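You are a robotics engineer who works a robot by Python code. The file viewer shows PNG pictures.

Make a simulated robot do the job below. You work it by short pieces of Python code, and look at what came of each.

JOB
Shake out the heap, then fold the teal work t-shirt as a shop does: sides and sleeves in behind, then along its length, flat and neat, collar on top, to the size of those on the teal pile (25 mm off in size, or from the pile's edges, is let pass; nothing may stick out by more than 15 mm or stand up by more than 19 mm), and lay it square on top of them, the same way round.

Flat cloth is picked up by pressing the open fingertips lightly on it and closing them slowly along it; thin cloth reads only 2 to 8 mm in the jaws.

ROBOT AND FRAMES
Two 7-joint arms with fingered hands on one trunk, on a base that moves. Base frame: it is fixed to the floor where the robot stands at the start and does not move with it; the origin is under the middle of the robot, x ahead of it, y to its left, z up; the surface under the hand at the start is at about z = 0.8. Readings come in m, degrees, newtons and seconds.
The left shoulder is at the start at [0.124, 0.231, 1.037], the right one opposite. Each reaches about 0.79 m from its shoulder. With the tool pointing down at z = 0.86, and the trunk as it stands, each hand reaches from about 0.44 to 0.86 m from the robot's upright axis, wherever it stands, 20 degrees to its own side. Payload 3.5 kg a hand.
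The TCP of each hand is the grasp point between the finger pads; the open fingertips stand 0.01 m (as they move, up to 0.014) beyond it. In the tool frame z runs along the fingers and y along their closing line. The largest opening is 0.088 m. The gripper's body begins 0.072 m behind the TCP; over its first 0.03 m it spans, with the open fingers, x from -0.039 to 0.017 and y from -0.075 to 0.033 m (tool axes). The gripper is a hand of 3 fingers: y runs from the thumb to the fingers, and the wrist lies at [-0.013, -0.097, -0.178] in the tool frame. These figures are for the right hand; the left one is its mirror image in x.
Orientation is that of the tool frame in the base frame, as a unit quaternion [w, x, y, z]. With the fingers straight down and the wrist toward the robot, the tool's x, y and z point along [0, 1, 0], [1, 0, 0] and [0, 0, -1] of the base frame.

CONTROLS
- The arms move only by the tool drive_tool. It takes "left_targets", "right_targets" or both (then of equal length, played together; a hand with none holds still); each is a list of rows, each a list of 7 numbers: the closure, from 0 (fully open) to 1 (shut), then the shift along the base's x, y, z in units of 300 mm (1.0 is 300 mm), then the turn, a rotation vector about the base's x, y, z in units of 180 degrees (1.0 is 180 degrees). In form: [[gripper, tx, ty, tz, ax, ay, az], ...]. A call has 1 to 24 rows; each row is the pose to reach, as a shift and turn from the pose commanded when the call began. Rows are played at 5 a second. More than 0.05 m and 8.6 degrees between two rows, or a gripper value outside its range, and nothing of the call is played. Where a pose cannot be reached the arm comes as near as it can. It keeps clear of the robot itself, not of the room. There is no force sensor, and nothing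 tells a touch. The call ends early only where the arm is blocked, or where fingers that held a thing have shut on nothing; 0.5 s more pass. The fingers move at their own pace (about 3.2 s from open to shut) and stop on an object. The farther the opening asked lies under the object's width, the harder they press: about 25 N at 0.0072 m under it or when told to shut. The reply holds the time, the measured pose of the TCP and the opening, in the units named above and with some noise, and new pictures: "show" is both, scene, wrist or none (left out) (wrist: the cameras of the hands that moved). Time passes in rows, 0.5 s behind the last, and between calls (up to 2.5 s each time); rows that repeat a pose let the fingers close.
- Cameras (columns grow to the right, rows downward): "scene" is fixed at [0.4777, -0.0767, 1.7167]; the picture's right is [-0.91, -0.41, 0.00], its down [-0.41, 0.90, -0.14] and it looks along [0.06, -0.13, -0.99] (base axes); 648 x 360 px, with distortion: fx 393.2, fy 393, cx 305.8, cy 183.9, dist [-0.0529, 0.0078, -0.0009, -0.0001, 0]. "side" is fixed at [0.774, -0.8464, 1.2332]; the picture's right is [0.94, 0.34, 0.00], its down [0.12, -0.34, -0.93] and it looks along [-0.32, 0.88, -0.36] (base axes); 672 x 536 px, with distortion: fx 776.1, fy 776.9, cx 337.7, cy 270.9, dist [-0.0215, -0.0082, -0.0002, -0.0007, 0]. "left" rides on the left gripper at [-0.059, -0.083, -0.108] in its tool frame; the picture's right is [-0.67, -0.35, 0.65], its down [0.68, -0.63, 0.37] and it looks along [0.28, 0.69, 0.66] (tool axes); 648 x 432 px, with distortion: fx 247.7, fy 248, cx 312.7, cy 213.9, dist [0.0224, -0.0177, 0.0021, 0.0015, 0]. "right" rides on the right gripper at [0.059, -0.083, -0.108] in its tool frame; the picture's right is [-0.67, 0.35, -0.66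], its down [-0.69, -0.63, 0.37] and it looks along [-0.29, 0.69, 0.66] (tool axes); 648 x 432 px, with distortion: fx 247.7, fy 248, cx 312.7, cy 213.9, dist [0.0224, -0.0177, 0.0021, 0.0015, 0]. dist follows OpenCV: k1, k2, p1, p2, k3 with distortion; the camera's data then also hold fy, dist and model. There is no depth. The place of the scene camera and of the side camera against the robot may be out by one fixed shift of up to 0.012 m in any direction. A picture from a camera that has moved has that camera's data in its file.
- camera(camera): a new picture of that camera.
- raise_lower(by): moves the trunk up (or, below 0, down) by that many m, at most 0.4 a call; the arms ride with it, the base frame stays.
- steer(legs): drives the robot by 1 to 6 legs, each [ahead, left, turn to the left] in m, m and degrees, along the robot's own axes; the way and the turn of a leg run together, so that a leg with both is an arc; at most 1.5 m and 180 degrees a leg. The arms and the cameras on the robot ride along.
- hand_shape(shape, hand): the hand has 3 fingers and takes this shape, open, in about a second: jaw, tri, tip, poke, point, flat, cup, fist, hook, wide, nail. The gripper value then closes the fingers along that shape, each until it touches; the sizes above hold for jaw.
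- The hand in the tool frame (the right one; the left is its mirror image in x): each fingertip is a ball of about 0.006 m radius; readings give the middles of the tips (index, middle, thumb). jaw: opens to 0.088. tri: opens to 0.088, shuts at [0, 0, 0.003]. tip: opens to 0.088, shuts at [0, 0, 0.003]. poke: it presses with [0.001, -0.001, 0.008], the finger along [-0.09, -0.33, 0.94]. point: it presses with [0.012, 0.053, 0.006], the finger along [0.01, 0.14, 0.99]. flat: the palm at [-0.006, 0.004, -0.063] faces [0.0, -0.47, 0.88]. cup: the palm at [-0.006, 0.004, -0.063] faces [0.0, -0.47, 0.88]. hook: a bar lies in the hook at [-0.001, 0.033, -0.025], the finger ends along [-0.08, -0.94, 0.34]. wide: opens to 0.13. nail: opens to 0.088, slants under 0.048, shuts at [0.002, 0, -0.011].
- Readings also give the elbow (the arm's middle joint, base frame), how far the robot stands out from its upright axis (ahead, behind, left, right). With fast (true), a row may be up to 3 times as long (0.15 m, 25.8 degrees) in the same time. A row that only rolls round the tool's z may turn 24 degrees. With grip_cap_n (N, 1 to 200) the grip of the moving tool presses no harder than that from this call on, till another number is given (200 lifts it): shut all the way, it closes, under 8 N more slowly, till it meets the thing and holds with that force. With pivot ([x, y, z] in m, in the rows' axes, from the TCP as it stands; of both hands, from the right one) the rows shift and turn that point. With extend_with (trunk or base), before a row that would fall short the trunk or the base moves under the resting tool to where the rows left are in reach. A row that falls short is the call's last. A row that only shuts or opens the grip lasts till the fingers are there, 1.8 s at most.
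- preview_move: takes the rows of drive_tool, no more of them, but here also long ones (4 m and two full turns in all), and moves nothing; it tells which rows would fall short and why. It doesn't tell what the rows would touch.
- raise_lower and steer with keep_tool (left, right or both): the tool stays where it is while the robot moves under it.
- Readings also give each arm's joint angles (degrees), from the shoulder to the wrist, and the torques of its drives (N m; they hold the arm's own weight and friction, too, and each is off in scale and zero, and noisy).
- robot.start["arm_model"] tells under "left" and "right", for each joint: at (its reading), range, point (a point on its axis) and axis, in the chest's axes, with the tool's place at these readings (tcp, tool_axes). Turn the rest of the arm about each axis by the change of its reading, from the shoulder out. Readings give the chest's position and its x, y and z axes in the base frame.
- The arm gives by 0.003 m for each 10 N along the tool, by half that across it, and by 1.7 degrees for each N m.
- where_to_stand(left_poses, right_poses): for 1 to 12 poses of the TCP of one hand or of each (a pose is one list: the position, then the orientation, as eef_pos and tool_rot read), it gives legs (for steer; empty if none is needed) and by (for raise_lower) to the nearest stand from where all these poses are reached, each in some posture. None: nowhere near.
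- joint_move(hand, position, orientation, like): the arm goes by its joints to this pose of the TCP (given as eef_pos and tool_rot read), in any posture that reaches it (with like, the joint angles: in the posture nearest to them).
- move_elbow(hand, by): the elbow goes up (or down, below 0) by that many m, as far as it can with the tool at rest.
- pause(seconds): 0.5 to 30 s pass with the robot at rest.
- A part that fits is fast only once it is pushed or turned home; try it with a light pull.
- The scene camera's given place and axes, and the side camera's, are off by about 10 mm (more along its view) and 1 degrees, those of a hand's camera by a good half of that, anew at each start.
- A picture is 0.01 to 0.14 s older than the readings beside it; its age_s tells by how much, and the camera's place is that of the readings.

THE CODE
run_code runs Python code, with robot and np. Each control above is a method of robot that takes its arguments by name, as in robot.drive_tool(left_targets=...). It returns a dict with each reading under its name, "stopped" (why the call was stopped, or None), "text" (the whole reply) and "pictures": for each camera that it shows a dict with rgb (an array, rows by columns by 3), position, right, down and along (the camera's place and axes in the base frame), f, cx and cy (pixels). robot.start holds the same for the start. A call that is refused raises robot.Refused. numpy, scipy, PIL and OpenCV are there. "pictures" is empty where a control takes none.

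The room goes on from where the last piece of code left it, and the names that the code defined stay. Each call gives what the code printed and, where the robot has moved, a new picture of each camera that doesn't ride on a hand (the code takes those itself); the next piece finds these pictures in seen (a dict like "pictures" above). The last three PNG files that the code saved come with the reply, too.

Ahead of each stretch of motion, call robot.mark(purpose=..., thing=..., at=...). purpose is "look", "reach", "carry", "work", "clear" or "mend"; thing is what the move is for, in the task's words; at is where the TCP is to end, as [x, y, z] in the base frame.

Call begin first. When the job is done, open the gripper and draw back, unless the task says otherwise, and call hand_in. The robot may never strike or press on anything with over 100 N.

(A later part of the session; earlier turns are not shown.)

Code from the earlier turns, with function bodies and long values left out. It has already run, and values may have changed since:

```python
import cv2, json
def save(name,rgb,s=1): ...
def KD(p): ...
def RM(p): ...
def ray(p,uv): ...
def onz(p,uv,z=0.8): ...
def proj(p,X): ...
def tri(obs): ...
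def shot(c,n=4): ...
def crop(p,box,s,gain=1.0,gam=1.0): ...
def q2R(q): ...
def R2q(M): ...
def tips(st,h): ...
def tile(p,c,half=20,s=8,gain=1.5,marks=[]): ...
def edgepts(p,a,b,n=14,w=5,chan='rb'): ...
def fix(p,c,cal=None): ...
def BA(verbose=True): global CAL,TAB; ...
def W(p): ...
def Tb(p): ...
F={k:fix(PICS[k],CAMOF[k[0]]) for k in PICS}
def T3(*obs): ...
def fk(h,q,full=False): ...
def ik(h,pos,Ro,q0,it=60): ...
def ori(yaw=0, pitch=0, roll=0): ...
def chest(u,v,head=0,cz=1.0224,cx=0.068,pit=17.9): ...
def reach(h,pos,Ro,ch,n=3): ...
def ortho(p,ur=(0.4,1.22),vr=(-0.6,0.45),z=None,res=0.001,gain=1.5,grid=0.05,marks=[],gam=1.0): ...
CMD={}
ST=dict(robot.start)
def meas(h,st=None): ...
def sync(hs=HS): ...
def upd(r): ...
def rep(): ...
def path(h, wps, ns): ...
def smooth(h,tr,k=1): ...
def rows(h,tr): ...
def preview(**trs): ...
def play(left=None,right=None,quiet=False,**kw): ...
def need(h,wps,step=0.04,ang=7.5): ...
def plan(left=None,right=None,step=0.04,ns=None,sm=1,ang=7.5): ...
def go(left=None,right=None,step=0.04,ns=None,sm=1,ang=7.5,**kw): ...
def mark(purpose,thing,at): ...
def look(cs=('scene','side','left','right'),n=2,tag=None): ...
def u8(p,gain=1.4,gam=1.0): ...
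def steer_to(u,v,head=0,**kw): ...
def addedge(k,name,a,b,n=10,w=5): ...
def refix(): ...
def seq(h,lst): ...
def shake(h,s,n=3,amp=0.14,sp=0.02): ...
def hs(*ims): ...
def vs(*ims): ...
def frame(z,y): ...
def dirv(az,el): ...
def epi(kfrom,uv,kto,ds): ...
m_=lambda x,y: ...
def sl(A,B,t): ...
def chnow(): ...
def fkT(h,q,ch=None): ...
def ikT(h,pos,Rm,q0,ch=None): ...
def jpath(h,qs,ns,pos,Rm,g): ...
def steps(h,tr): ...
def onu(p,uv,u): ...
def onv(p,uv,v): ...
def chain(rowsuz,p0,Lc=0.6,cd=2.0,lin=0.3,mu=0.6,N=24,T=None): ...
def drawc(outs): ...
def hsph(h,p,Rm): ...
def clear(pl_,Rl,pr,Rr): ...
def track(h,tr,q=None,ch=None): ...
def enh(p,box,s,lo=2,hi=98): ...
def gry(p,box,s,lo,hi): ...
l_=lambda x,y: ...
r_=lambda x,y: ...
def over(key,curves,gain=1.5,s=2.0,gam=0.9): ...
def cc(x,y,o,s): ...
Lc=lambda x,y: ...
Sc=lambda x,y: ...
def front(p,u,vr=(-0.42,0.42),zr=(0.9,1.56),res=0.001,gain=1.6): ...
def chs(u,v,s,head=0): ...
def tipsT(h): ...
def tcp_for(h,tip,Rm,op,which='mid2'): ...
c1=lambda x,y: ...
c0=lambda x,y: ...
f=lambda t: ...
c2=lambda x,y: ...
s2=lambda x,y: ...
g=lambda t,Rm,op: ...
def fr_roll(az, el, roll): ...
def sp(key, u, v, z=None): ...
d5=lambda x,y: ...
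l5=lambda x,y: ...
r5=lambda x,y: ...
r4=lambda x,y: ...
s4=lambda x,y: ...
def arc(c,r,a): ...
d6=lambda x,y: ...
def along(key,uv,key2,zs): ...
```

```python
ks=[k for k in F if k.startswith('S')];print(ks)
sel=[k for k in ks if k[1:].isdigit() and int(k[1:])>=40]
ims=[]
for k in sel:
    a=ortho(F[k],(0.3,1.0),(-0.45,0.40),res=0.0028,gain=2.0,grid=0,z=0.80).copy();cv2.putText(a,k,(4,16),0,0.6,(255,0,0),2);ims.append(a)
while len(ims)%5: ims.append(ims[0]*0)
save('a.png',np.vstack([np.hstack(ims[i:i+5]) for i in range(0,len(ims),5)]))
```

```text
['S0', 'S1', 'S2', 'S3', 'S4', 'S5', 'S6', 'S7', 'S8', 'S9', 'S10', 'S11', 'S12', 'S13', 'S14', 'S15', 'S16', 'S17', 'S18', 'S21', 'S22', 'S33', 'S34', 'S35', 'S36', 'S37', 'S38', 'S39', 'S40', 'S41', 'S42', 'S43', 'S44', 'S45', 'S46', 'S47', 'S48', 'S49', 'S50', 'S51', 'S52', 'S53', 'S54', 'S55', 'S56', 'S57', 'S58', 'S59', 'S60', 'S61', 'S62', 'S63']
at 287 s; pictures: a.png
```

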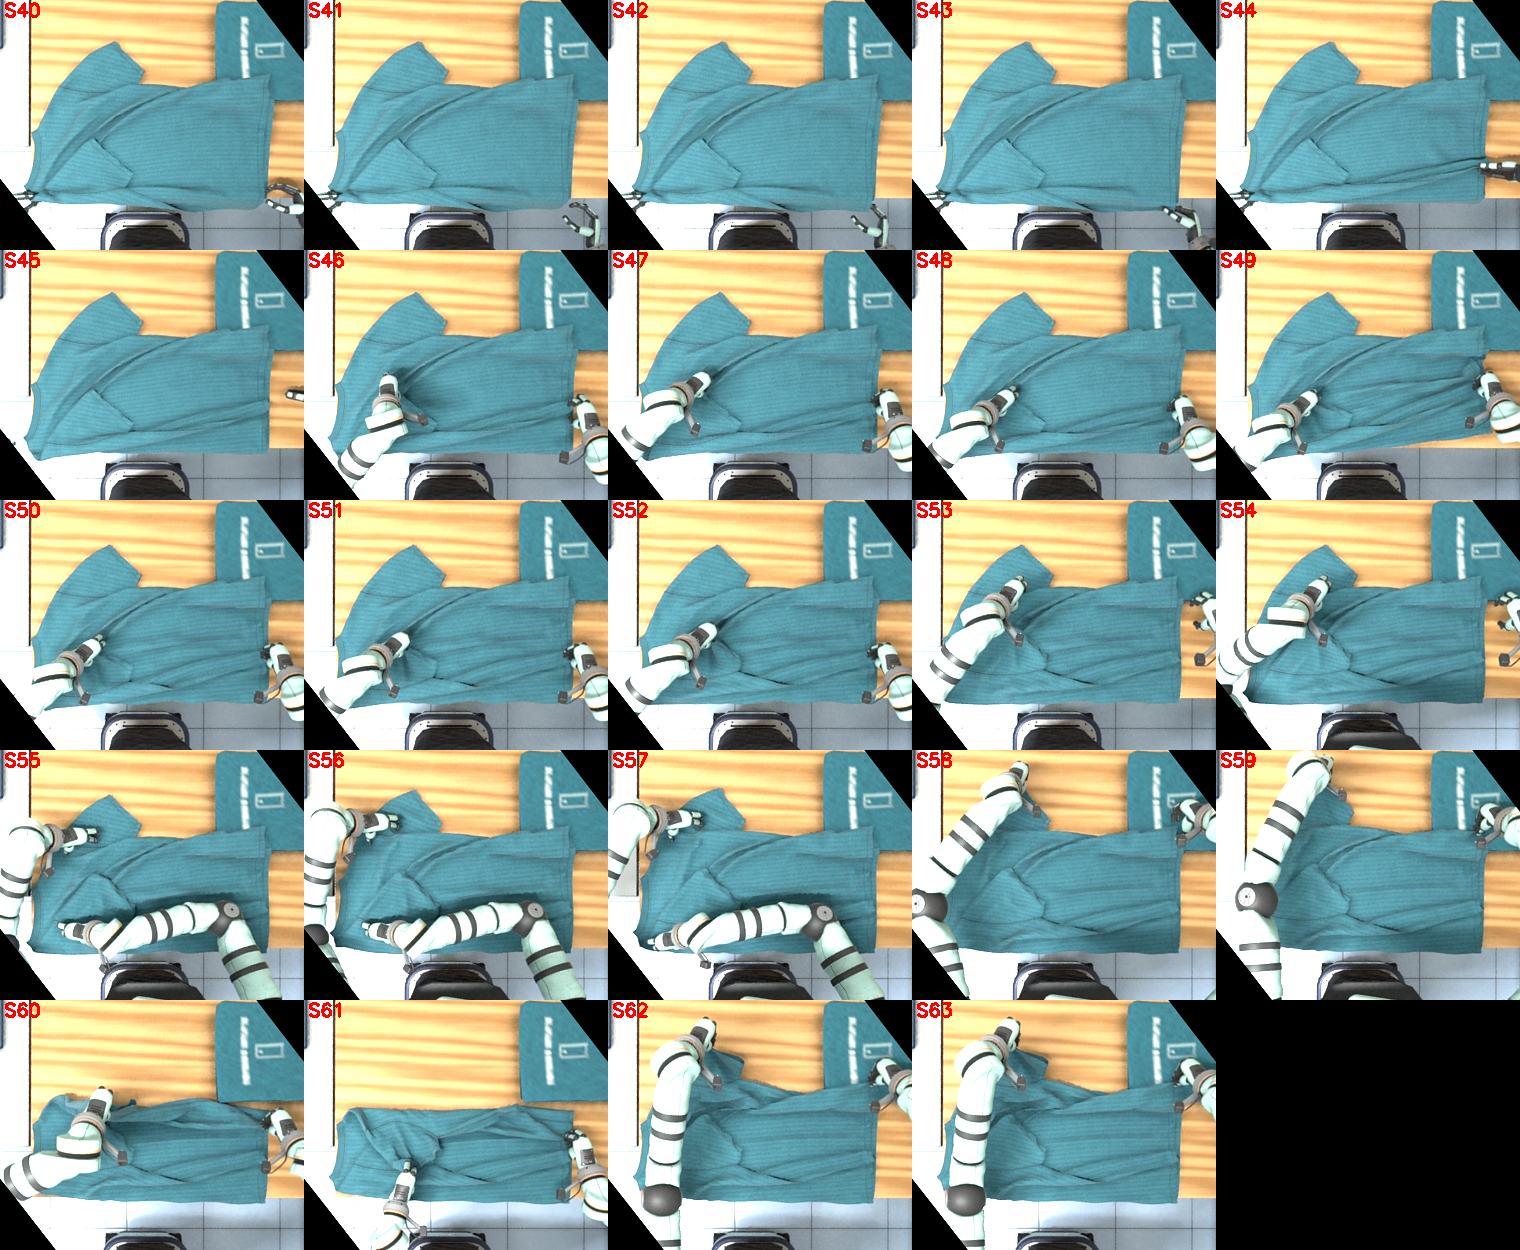

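```python
mark('mend','teal work t-shirt (hem, near seam corner)',(0.555,-0.335,0.87))
R1=ori(5,0)
pl=plan(right=[((0.70,-0.325,0.895),ori(7,0),0.42),((0.555,-0.335,0.87),R1,0.36)],ns=[3,4])
pl['right']=[(CMD['right'][0],CMD['right'][1],0.55)]+pl['right']
r=preview(**pl);print(r['text'][:200])
if 'every row' in r['text']:
    play(**pl)
    o=look(tag='64',n=3)
    save('a.png',ortho(F['S64'],(0.35,1.05),(-0.6,0.45),res=0.001,gain=1.8,z=0.805))
    save('b.png',crop(F['D64'],(0,200,672,536),2,1.5,0.9))
    save('c.png',crop(F['R64'],(0,0,648,432),2,1.4,0.9))
```

```text
every row is in reach
right fingertips at the last pose, as now bent (base frame): [[0.463, -0.452, 0.867], [0.457, -0.466, 0.866], [0.452, -0.455, 0.867]]
every row is in reach
right fingertips at the last pose, as now bent (base frame): [[0.463, -0.452, 0.867], [0.457, -0.466, 0.866], [0.452, -0.455, 0.867]]
t 289.5 stopped None base [ 0.0251 -0.035 ] -0.2 chest [ 0.0899 -0.0381  1.0276] 17.5 [-0.116, 0.339]
left [0.8156 0.1048 0.947 ] err mm [-1.4  0.8 -0.2] deg 0.3 open 0.0 q [90.3, 22.4, -3.2, 52.1, 53.9, -89.9, 24.1] elb [0.45 0.21 0.98]
right [ 0.5538 -0.335   0.8705] err mm [-1.2  0.   0.5] deg 0.3 open 0.0548 q [65.6, 94.4, -44.0, 125.3, 88.4, -72.9, 72.9] elb [ 0.25 -0.55  1.06]
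at 290 s; pictures: scene, side, a.png, b.png, c.png
```

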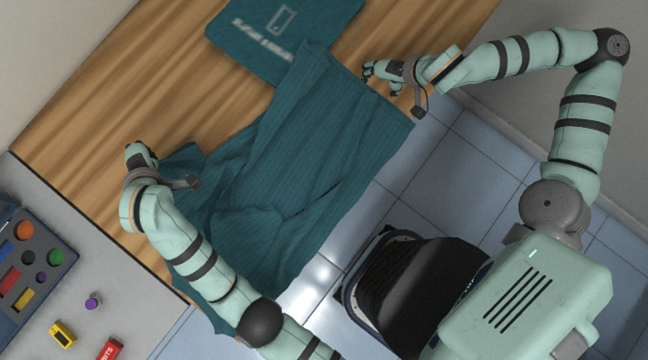

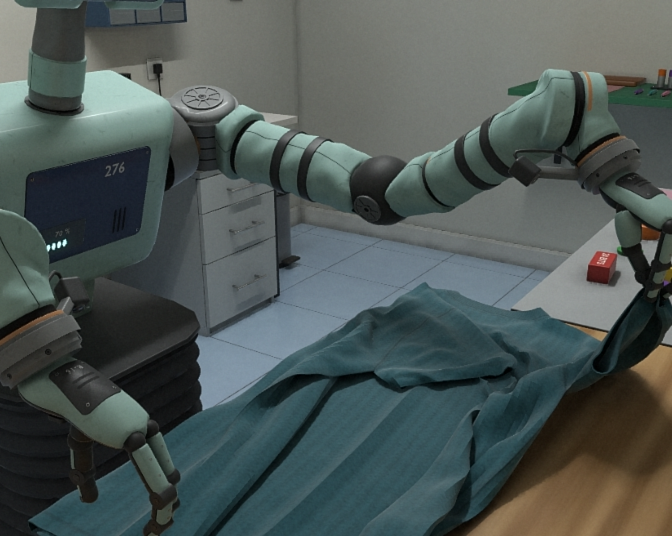

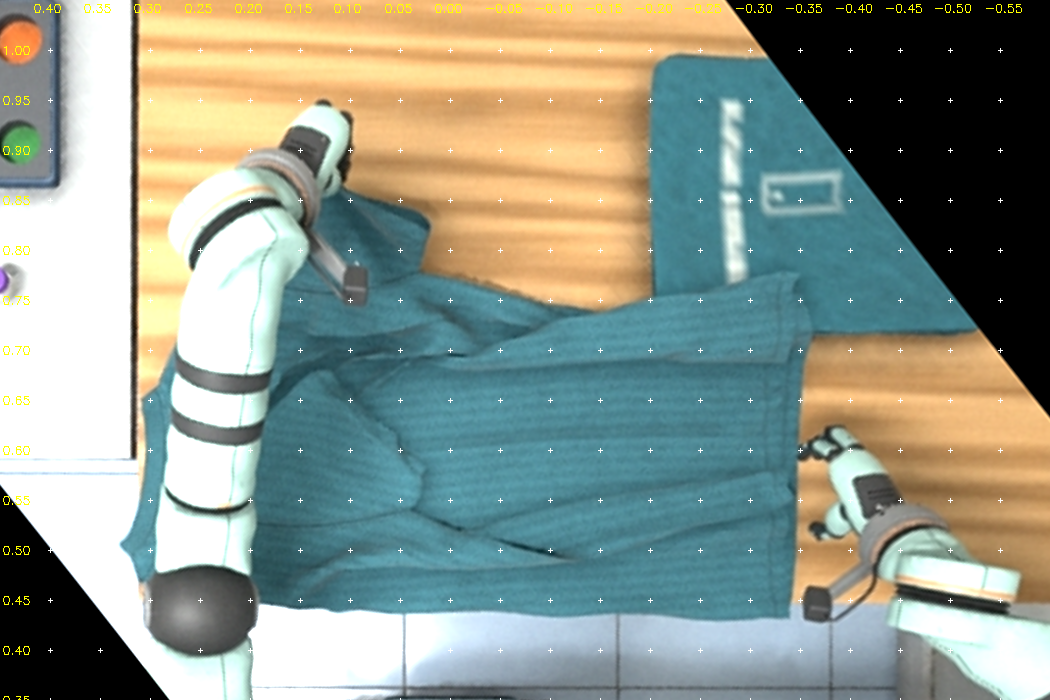

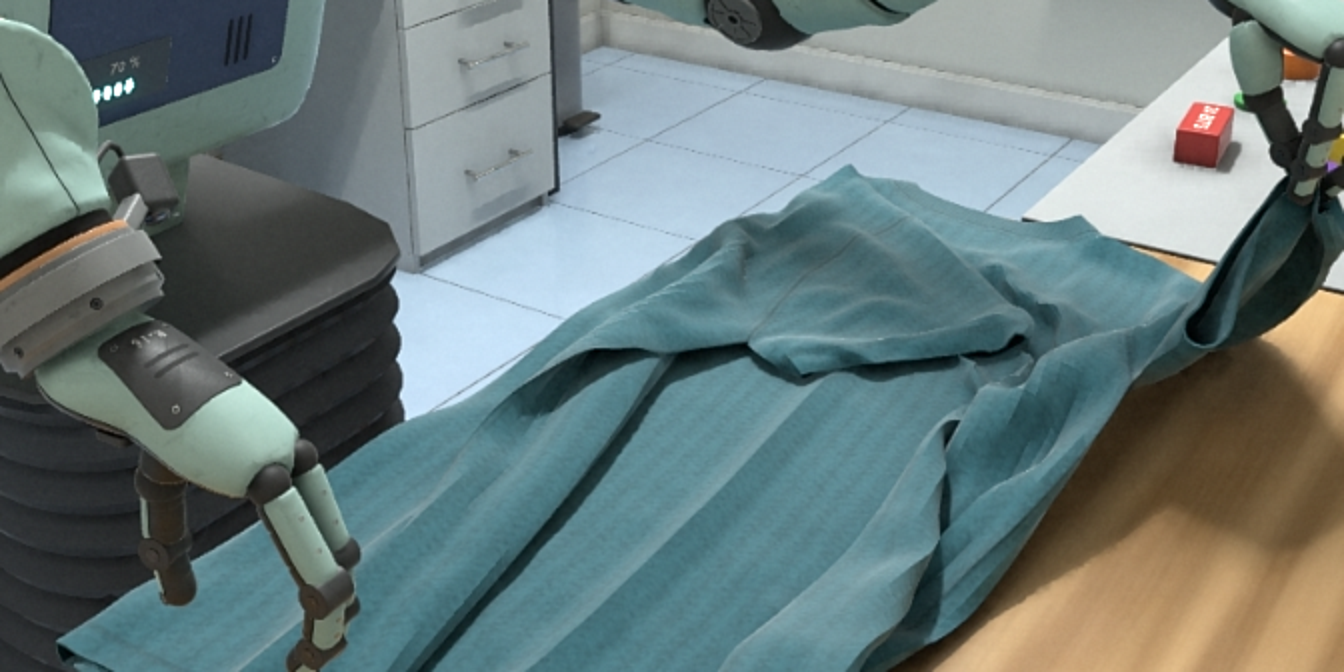

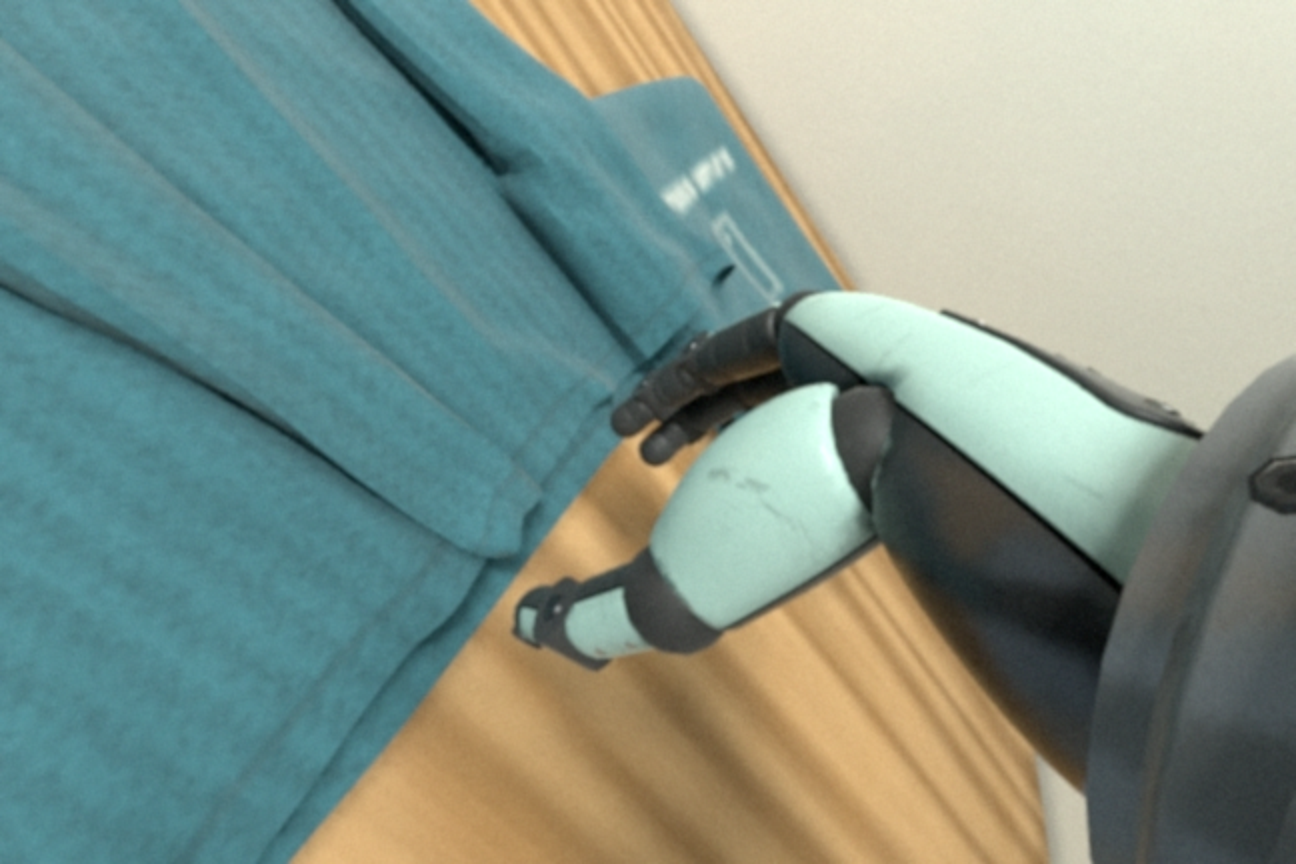

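```python
save('a.png',crop(F['R64'],(170,170,330,330),7,1.6,1.0))
save('b.png',hs(ortho(F['R64'],(0.42,0.66),(-0.38,-0.2),res=0.0003,gain=1.5,z=0.812,grid=0.02),ortho(F['S64'],(0.42,0.66),(-0.38,-0.2),res=0.0003,gain=2.6,z=0.812,grid=0.02)))
save('c.png',hs(crop(F['R61'],(0,150,330,432),2.2,1.5,1.0),crop(F['R52'],(0,150,330,432),2.2,1.5,1.0)))
print(Tb(F['R64']['position']))
```

```text
Traceback (most recent call last):
  File "code130", line 3, in <module>
    save('c.png',hs(crop(F['R61'],(0,150,330,432),2.2,1.5,1.0),crop(F['R52'],(0,150,330,432),2.2,1.5,1.0)))
                                                                    ~^^^^^^^
KeyError: 'R52'
at 290 s; pictures: a.png, b.png
```

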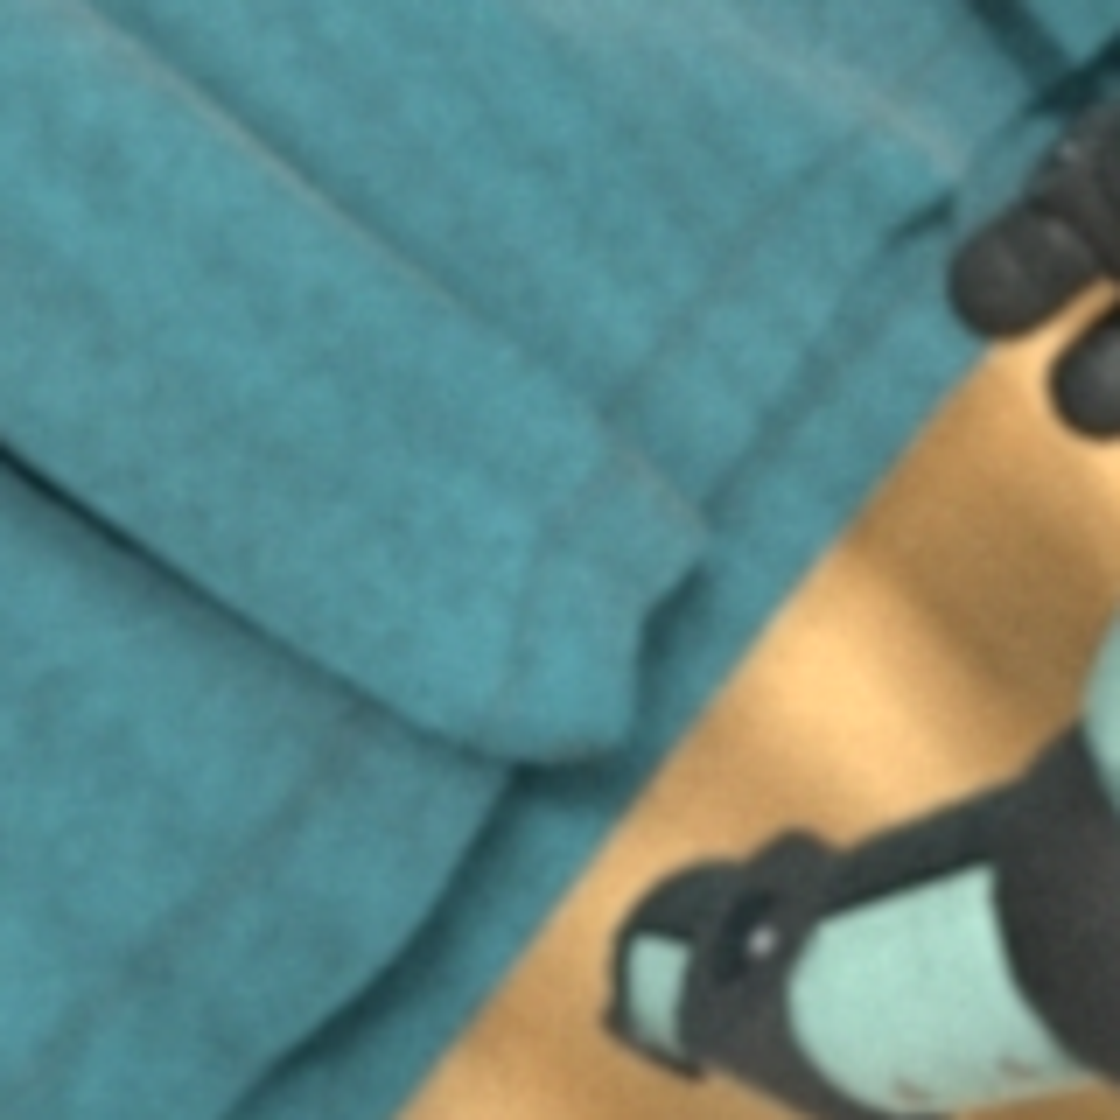

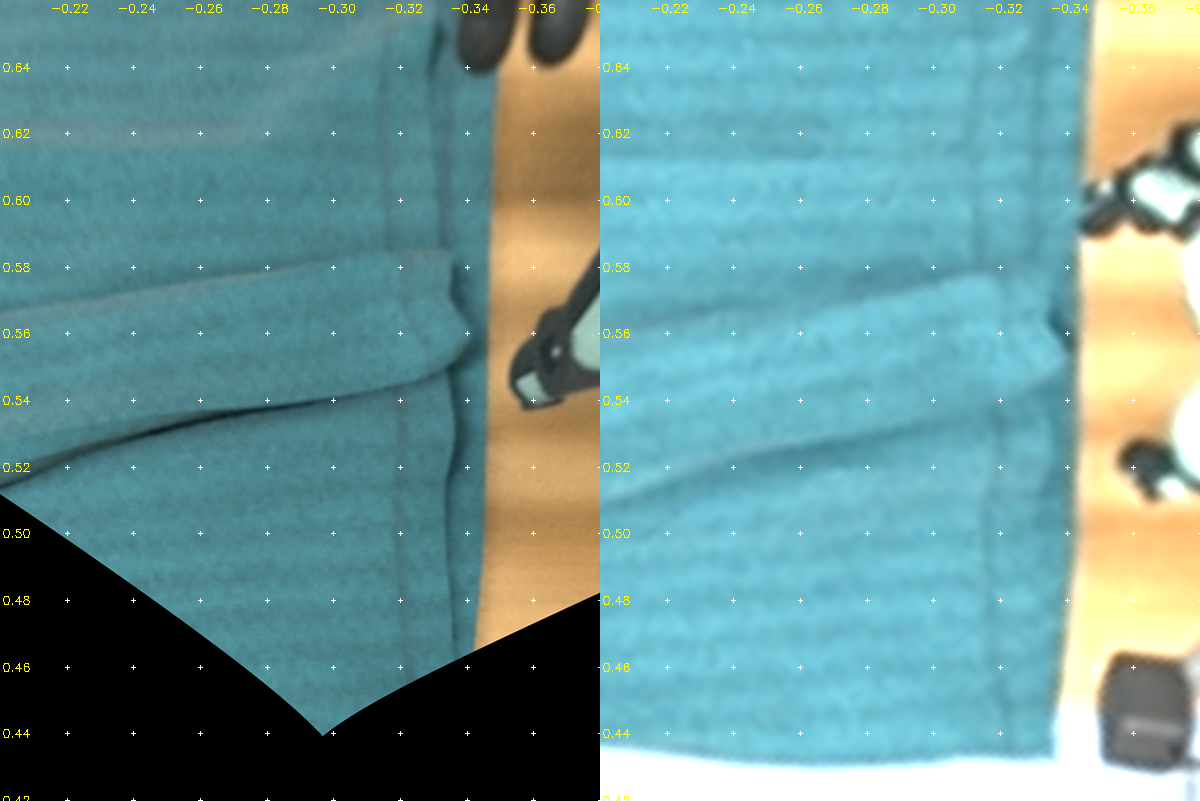

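```python
for k in F:
    if k[0]=='R' and k[1:].isdigit() and int(k[1:])>=45: print(k,Tb(F[k]['position']).round(3), proj(F[k],W([0.545,-0.33,0.815]))[0].round(0))
print(Tb(F['S64']['position']),Tb(F['D64']['position']),proj(F['D64'],W([0.545,-0.33,0.815])))
ims=[ortho(F[k],(0.48,0.62),(-0.37,-0.19),res=0.0004,gain=g,z=0.815,grid=0.02) for k,g in(('R64',1.5),('R61',1.5),('R63',1.5),('S63',2.6),('R58',1.5),('D64',1.9)) if k in F]
save('a.png',np.vstack([np.hstack(ims[:3]),np.hstack((ims[3:]+ims[:1]*2)[:3])]))
```

```text
R45 [ 0.593 -0.435  0.991] [319. 320.]
R46 [ 0.453 -0.275  0.943] [263. 283.]
R47 [ 0.479 -0.275  0.938] [250. 319.]
R48 [ 0.471 -0.267  0.911] [309. 284.]
R49 [ 0.532 -0.273  0.909] [246. 423.]
R50 [ 0.474 -0.271  0.943] [267. 296.]
R53 [ 0.561 -0.313  0.988] [-10000. -10000.]
R54 [ 0.56  -0.313  0.989] [-10000. -10000.]
R55 [0.418 0.115 0.917] [-10000. -10000.]
R56 [0.418 0.115 0.917] [-10000. -10000.]
R57 [0.421 0.137 0.916] [-10000. -10000.]
R58 [ 0.695 -0.262  1.007] [-10000. -10000.]
R59 [ 0.698 -0.266  0.978] [-10000. -10000.]
R60 [ 0.545 -0.277  0.962] [133. 487.]
R61 [ 0.487 -0.289  0.888] [241. 403.]
R62 [ 0.675 -0.276  0.968] [-10000. -10000.]
R63 [ 0.675 -0.276  0.968] [-10000. -10000.]
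R64 [ 0.473 -0.292  0.975] [237. 279.]
[0.4743 0.0428 1.715 ] [ 0.9565 -0.6385  1.2323] [[127.3461 554.4344]]
at 290 s; pictures: a.png
```

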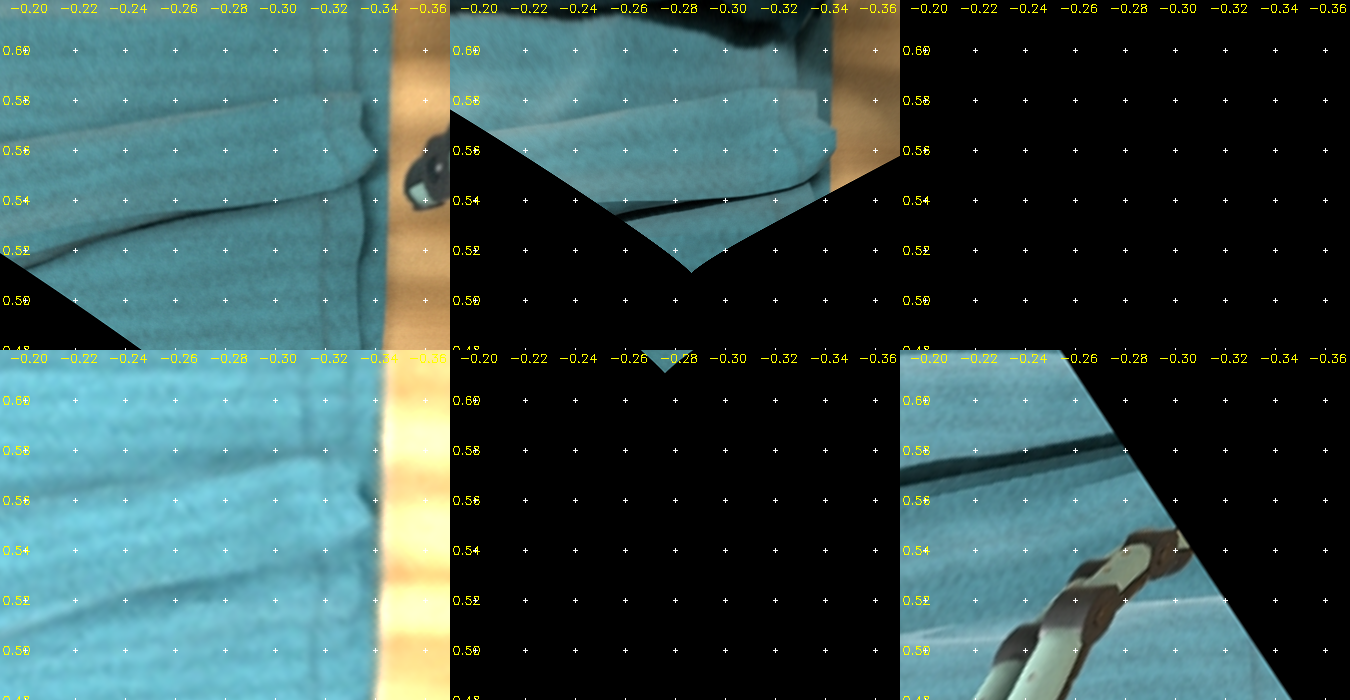

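```python
print(tipsT('right').round(4), meas('right')[0])
R1=ori(8,7)
p1=np.array([0.552,-0.322,0.8205])
mark('mend','teal work t-shirt (hem, near seam corner)',p1)
pl=plan(right=[(p1+[0,0,0.012],R1,0.56),(p1,R1,0.56)],ns=[2,1],sm=0)
r=preview(**pl)
if 'every row' in r['text']:
    play(**pl)
    print(tipsT('right').round(4))
    o=look(('right',),tag='65',n=3)
    save('a.png',crop(F['R65'],(150,170,400,400),4,1.5,1.0))
```

```text
[[ 0.5869 -0.3268  0.868 ]
 [ 0.589  -0.3408  0.8676]
 [ 0.5204 -0.3377  0.868 ]] [ 0.5538 -0.335   0.8705]
every row is in reach
right fingertips at the last pose, as now bent (base frame): [[0.493, -0.442, 0.822], [0.492, -0.456, 0.822], [0.425, -0.44, 0.815]]
t 290.8 stopped None base [ 0.0251 -0.035 ] -0.2 chest [ 0.0903 -0.0381  1.0276] 17.5 [-0.116, 0.339]
left [0.8158 0.1046 0.947 ] err mm [-1.2  0.6 -0.2] deg 0.3 open 0.0 q [90.3, 22.4, -3.2, 52.2, 53.9, -90.0, 24.2] elb [0.45 0.21 0.98]
right [ 0.5513 -0.3221  0.8211] err mm [-0.7 -0.1  0.6] deg 0.1 open 0.0352 q [55.3, 92.5, -44.7, 129.9, 65.6, -62.1, 78.8] elb [ 0.24 -0.56  1.04]
[[ 0.5717 -0.3142  0.8209]
 [ 0.5772 -0.3273  0.821 ]
 [ 0.5318 -0.3243  0.8158]]
at 291 s; pictures: scene, side, a.png
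```

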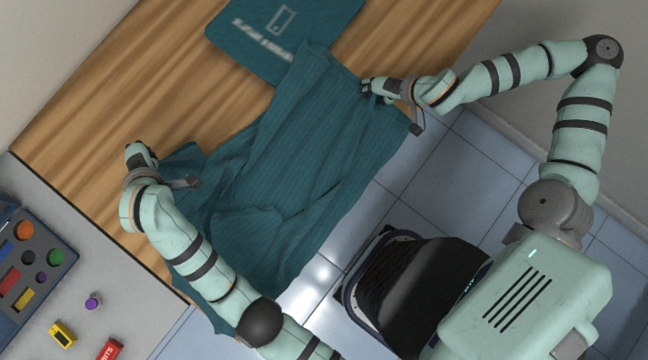

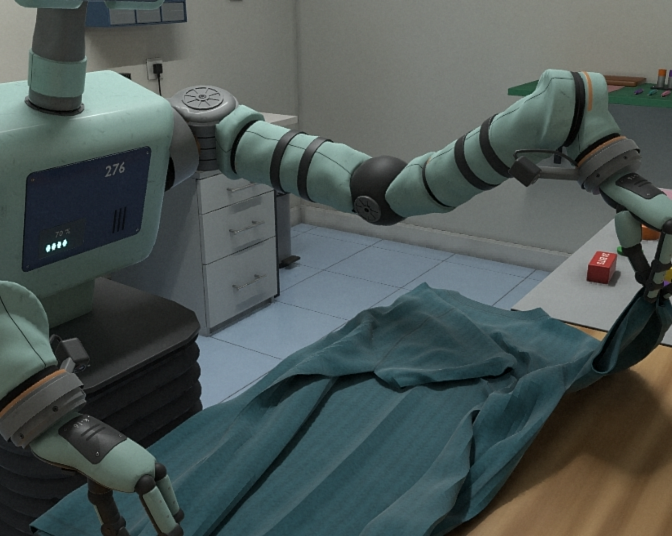

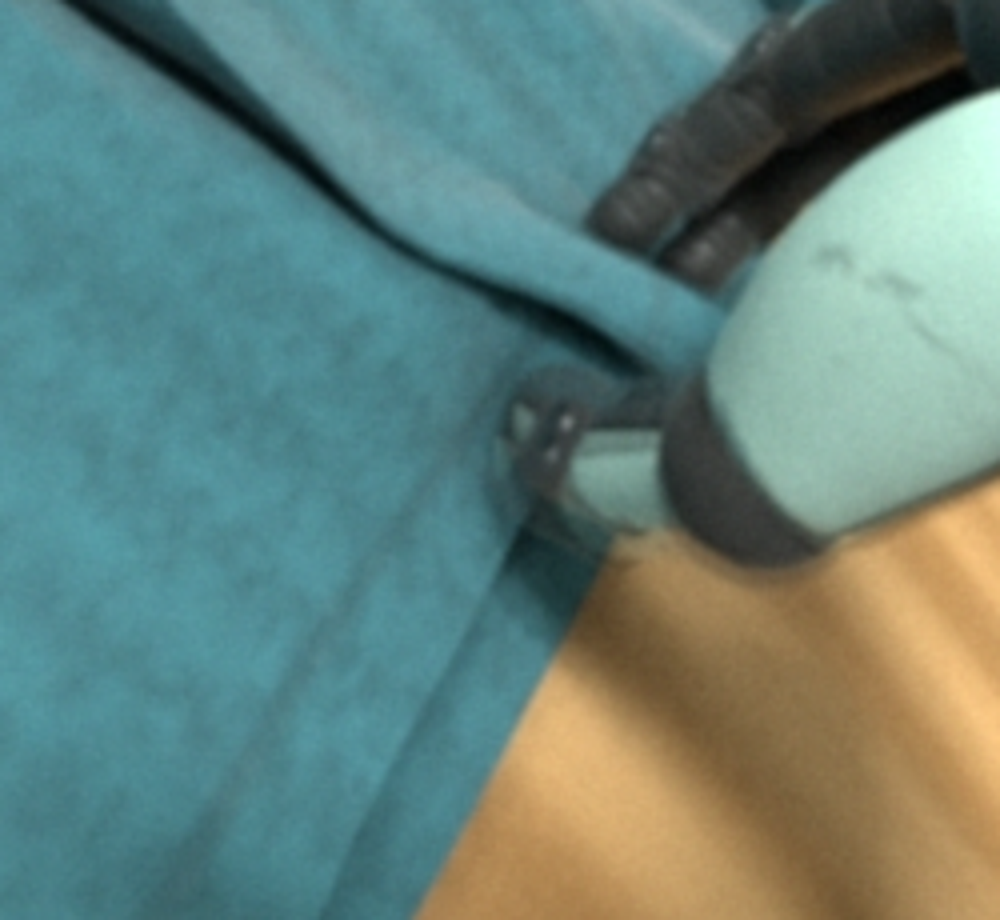

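```python
p2=p1+[0,0,-0.002]
play(right=[(p2,R1,0.62),(p2,R1,1.0),(p2,R1,1.0),(p2,R1,1.0)])
pl=plan(right=[((0.535,-0.322,0.865),ori(8,4),1.0)],ns=[3],sm=0)
play(**pl)
o=look(('right','scene','side'),tag='66',n=3)
save('a.png',crop(F['R66'],(100,130,420,432),3.2,1.5,1.0))
```

```text
t 294.0 stopped None base [ 0.0251 -0.035 ] -0.2 chest [ 0.0903 -0.038   1.0276] 17.5 [-0.116, 0.339]
left [0.8158 0.1046 0.9468] err mm [-1.2  0.6 -0.4] deg 0.3 open 0.0 q [90.3, 22.4, -3.2, 52.1, 53.9, -89.9, 24.1] elb [0.45 0.21 0.98]
right [ 0.5517 -0.3223  0.8192] err mm [-0.3 -0.3  0.7] deg 0.1 open 0.0 q [55.1, 92.3, -44.8, 129.7, 65.3, -62.0, 78.8] elb [ 0.24 -0.56  1.04]
t 295.1 stopped None base [ 0.0251 -0.035 ] -0.2 chest [ 0.09   -0.0379  1.0276] 17.5 [-0.116, 0.339]
left [0.8157 0.1047 0.947 ] err mm [-1.3  0.7 -0.2] deg 0.3 open 0.0 q [90.3, 22.4, -3.2, 52.1, 53.9, -89.9, 24.1] elb [0.45 0.21 0.98]
right [ 0.5338 -0.3218  0.8658] err mm [-1.2  0.2  0.8] deg 0.2 open 0.0 q [60.9, 98.1, -42.3, 132.4, 80.3, -66.2, 76.0] elb [ 0.23 -0.56  1.07]
at 295 s; pictures: scene, side, a.png
```

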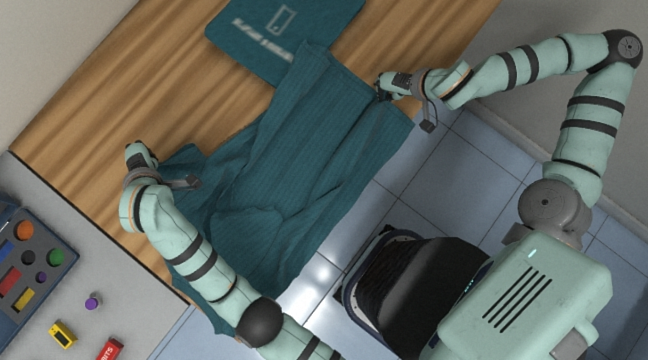

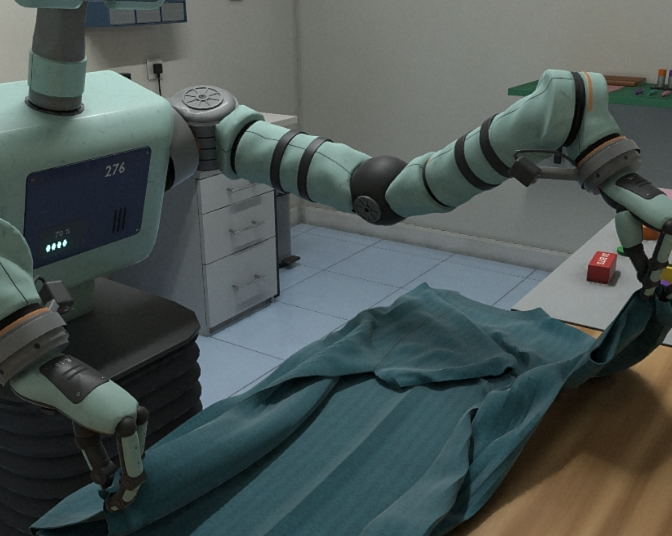

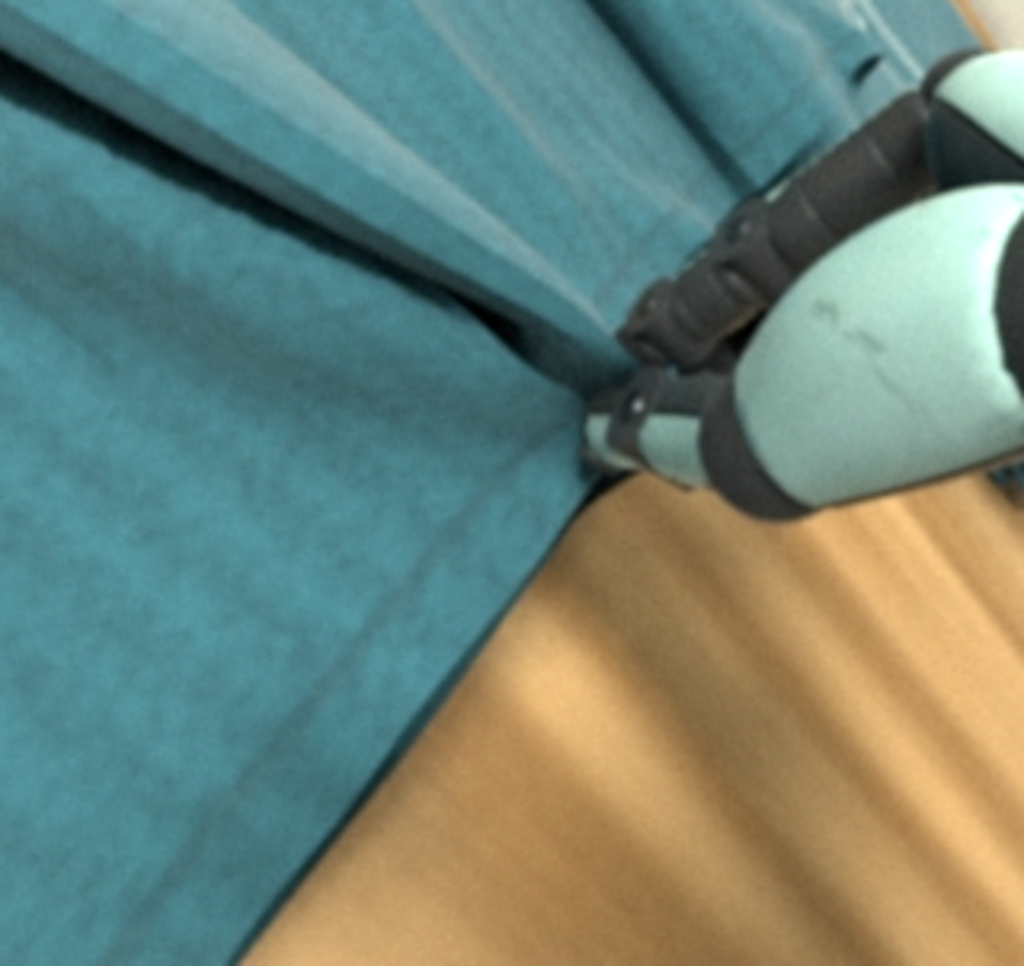

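```python
print(np.round(robot.start['arm_model']['left']['range']),np.round(robot.start['arm_model']['right']['range']))
Lp=[((0.816,0.105,0.947),ori(-18,10)),((0.70,0.10,0.98),ori(-18,20)),((0.555,0.10,0.84),ori(-18,30)),((0.6,-0.1,0.95),ori(-25,10)),((0.69,-0.325,0.81),ori(-25,0)),((0.78,-0.22,1.02),ori(-30,10)),((0.79,-0.3,0.88),ori(-30,5)),((0.62,-0.33,0.82),ori(-30,25))]
Rp=[((0.535,-0.322,0.865),ori(8,4)),((0.44,-0.28,0.97),ori(8,0)),((0.33,-0.22,1.0),ori(15,-5)),((0.34,-0.3,0.88),ori(15,-5)),((0.44,-0.32,0.91),ori(15,-10)),((0.52,-0.33,0.82),ori(15,-15))]
for b in [(0.0,-0.15,-25),(0.0,-0.12,-28),(-0.02,-0.18,-25),(0.0,-0.08,-30)]:
    ch=chest(*b,cz=1.0275);print(b)
    for h,P in(('left',Lp),('right',Rp)):
        q=np.array(ST[h+'_joint angles'])
        for p,Rm in P:
            q,e,x=ikT(h,p,Rm,q,ch);print('  ',h[0],p,round(e,4),q.round(0))
```

```text
[[ -66.  170.]
 [ -23.  147.]
 [-147.  147.]
 [   2.  144.]
 [-164.  164.]
 [-164.  164.]
 [-172.  172.]] [[ -66.  170.]
 [ -23.  147.]
 [-147.  147.]
 [   2.  144.]
 [-164.  164.]
 [-164.  164.]
 [-172.  172.]]
(0.0, -0.15, -25)
   l (0.816, 0.105, 0.947) 0.0 [  60.   55.   31.   69.   71. -108.   18.]
   l (0.7, 0.1, 0.98) 0.0 [  41.   50.   45.  108.   88. -123.   39.]
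   l (0.555, 0.1, 0.84) 0.0 [  17.    9.   65.  141.   84. -108.   12.]
   l (0.6, -0.1, 0.95) 0.0 [  48.   60.    7.  130.   98. -129.   86.]
   l (0.69, -0.325, 0.81) 0.0001 [  71.   28.  -25.   80.   58. -104.   68.]
   l (0.78, -0.22, 1.02) 0.0003 [  87.   43.  -10.   71.   73. -108.   47.]
   l (0.79, -0.3, 0.88) 0.0 [ 83.  31. -18.  57.  58. -88.  41.]
   l (0.62, -0.33, 0.82) 0.0002 [ 53.  28. -28. 110.  29. -92.  71.]
   r (0.535, -0.322, 0.865) 0.0 [ 91.  31. -57. 101.  76. -93.  79.]
   r (0.44, -0.28, 0.97) 0.0001 [ 108.   35.  -55.  115.  104. -113.  104.]
   r (0.33, -0.22, 1.0) 0.0 [ 122.   32.  -55.  125.  122. -115.  120.]
   r (0.34, -0.3, 0.88) 0.0002 [  94.   41.  -58.  138.  101. -114.  110.]
   r (0.44, -0.32, 0.91) 0.0 [  97.   36.  -53.  112.  106. -112.   88.]
   r (0.52, -0.33, 0.82) 0.0 [  88.   24.  -53.   87.   93. -106.   67.]
(0.0, -0.12, -28)
   l (0.816, 0.105, 0.947) 0.0 [  57.   55.   33.   74.   71. -111.   23.]
   l (0.7, 0.1, 0.98) 0.0 [  39.   50.   46.  112.   88. -126.   44.]
   l (0.555, 0.1, 0.84) 0.0005 [-61.  71.  47. 141.   3. -34. 101.]
   l (0.6, -0.1, 0.95) 0.0 [-60. 116.  88. 125.  85. -71.  87.]
   l (0.69, -0.325, 0.81) 0.1787 [-63. 144.  71. 100.  69. -42.  91.]
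   l (0.78, -0.22, 1.02) 0.0517 [-53. 144.  79.  70. 104. -54.  49.]
   l (0.79, -0.3, 0.88) 0.1161 [-63. 144.  88.  83.  80. -41.  63.]
   l (0.62, -0.33, 0.82) 0.0927 [-63. 144.  69. 115.  34. -52. 123.]
   r (0.535, -0.322, 0.865) 0.0 [ 91.  31. -56.  98.  76. -90.  73.]
   r (0.44, -0.28, 0.97) 0.0001 [ 106.   36.  -54.  114.  103. -110.   97.]
   r (0.33, -0.22, 1.0) 0.0 [ 120.   35.  -54.  126.  122. -112.  113.]
   r (0.34, -0.3, 0.88) 0.0002 [  92.   43.  -56.  137.  100. -110.  101.]
   r (0.44, -0.32, 0.91) 0.0 [  96.   37.  -52.  110.  106. -110.   81.]
   r (0.52, -0.33, 0.82) 0.0 [  89.   24.  -53.   84.   93. -103.   60.]
(-0.02, -0.18, -25)
   l (0.816, 0.105, 0.947) 0.0001 [  64.   59.   30.   57.   69. -102.    9.]
   l (0.7, 0.1, 0.98) 0.0 [  42.   53.   47.  100.   86. -119.   31.]
   l (0.555, 0.1, 0.84) 0.0003 [  18.   13.   68.  134.   86. -107.    9.]
   l (0.6, -0.1, 0.95) 0.0 [  46.   51.   17.  126.  100. -138.   79.]
   l (0.69, -0.325, 0.81) 0.0001 [  68.   25.  -13.   79.   53. -106.   59.]
   l (0.78, -0.22, 1.02) 0.0004 [  86.   40.    1.   67.   67. -110.   39.]
   l (0.79, -0.3, 0.88) 0.0001 [ 82.  30.  -8.  54.  53. -89.  33.]
   l (0.62, -0.33, 0.82) 0.0004 [ 47.  23. -17. 111.  29. -89.  57.]
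   r (0.535, -0.322, 0.865) 0.0 [ 93.  25. -58.  94.  74. -93.  79.]
   r (0.44, -0.28, 0.97) 0.0001 [ 109.   28.  -55.  108.  102. -114.  104.]
   r (0.33, -0.22, 1.0) 0.0 [ 122.   25.  -55.  118.  120. -117.  119.]
   r (0.34, -0.3, 0.88) 0.0001 [  96.   34.  -60.  132.  100. -116.  111.]
   r (0.44, -0.32, 0.91) 0.0 [  98.   29.  -53.  106.  104. -114.   88.]
   r (0.52, -0.33, 0.82) 0.0 [  91.   17.  -52.   79.   90. -105.   65.]
(0.0, -0.08, -30)
   l (0.816, 0.105, 0.947) 0.0 [  56.   53.   32.   78.   70. -113.   28.]
   l (0.7, 0.1, 0.98) 0.0 [  40.   49.   44.  115.   86. -128.   49.]
   l (0.555, 0.1, 0.84) 0.0163 [-63.  77.  46. 141.  -2. -40. 113.]
   l (0.6, -0.1, 0.95) 0.0002 [-57. 121.  85. 124.  85. -74.  93.]
   l (0.69, -0.325, 0.81) 0.1896 [-63. 144.  71. 100.  68. -41.  93.]
   l (0.78, -0.22, 1.02) 0.062 [-62. 144.  93.  70.  97. -60.  54.]
   l (0.79, -0.3, 0.88) 0.1773 [-63. 144.  74.  85.  76. -34.  71.]
   l (0.62, -0.33, 0.82) 0.111 [-63. 144.  70. 114.  35. -51. 122.]
   r (0.535, -0.322, 0.865) 0.0 [ 90.  33. -55.  96.  77. -86.  65.]
   r (0.44, -0.28, 0.97) 0.0001 [ 104.   39.  -53.  113.  103. -106.   89.]
   r (0.33, -0.22, 1.0) 0.0 [ 117.   40.  -53.  127.  121. -109.  105.]
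   r (0.34, -0.3, 0.88) 0.0001 [  88.   48.  -53.  136.  100. -106.   90.]
   r (0.44, -0.32, 0.91) 0.0 [  95.   40.  -52.  108.  106. -107.   73.]
   r (0.52, -0.33, 0.82) 0.0 [  90.   25.  -53.   81.   94. -101.   54.]
at 295 s; pictures: none, as the robot has not moved
```

```python
mark('mend','teal work t-shirt (untwist the hem)',(0.36,-0.25,0.96))
r=steer_to(-0.02,-0.17,-22,keep_tool='both');rep();print(r['stopped'])
pl=plan(right=[((0.47,-0.30,0.935),ori(8,0),1.0),((0.37,-0.26,0.96),ori(10,-3),1.0)],ns=[4,4])
r=preview(**pl);print(r['text'][:100])
if 'every row' in r['text']:
    play(**pl)
    o=look(tag='67',n=3)
    save('a.png',ortho(F['S67'],(0.25,1.0),(-0.6,0.45),res=0.001,gain=1.9,z=0.805))
    save('b.png',crop(F['D67'],(0,150,672,536),2,1.5,0.9))
    save('c.png',crop(F['R67'],(0,0,648,432),2,1.4,0.9))
```

```text
t 299.3 stopped None base [-0.0191 -0.1723] -22.4 chest [ 0.0408 -0.1957  1.0276] 17.5 [-0.116, 0.339]
left [0.8169 0.0987 0.9461] err mm [0. 0. 0.] deg 0.0 open 0.0 q [67.4, 57.1, 21.8, 57.1, 70.0, -98.8, 10.8] elb [0.45 0.12 0.96]
right [ 0.5327 -0.3257  0.866 ] err mm [0. 0. 0.] deg 0.0 open 0.0 q [92.9, 31.9, -59.3, 99.4, 75.9, -92.2, 82.1] elb [ 0.26 -0.59  0.98]
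None
every row is in reach
right fingertips at the last pose, as now bent (base frame): [[0.299, -0.337, 0.956], [0.297, -0.351, 0.957], [0.288, -0.341, 0.957]]
every row is in reach
right fingertips at the last pose, as now bent (base frame): [[0.299, -0.337, 
t 302.2 stopped None base [-0.0192 -0.1722] -22.4 chest [ 0.0405 -0.1956  1.0276] 17.5 [-0.116, 0.339]
left [0.817  0.0986 0.9459] err mm [ 0.  -0.1 -0.2] deg 0.0 open 0.0 q [67.4, 57.1, 21.8, 57.0, 70.0, -98.8, 10.8] elb [0.45 0.12 0.96]
right [ 0.3686 -0.2612  0.9604] err mm [-1.4 -1.2  0.4] deg 0.1 open 0.0 q [115.8, 36.4, -61.6, 123.8, 110.4, -110.2, 116.6] elb [ 0.27 -0.57  1.11]
at 303 s; pictures: scene, side, a.png, b.png, c.png
```

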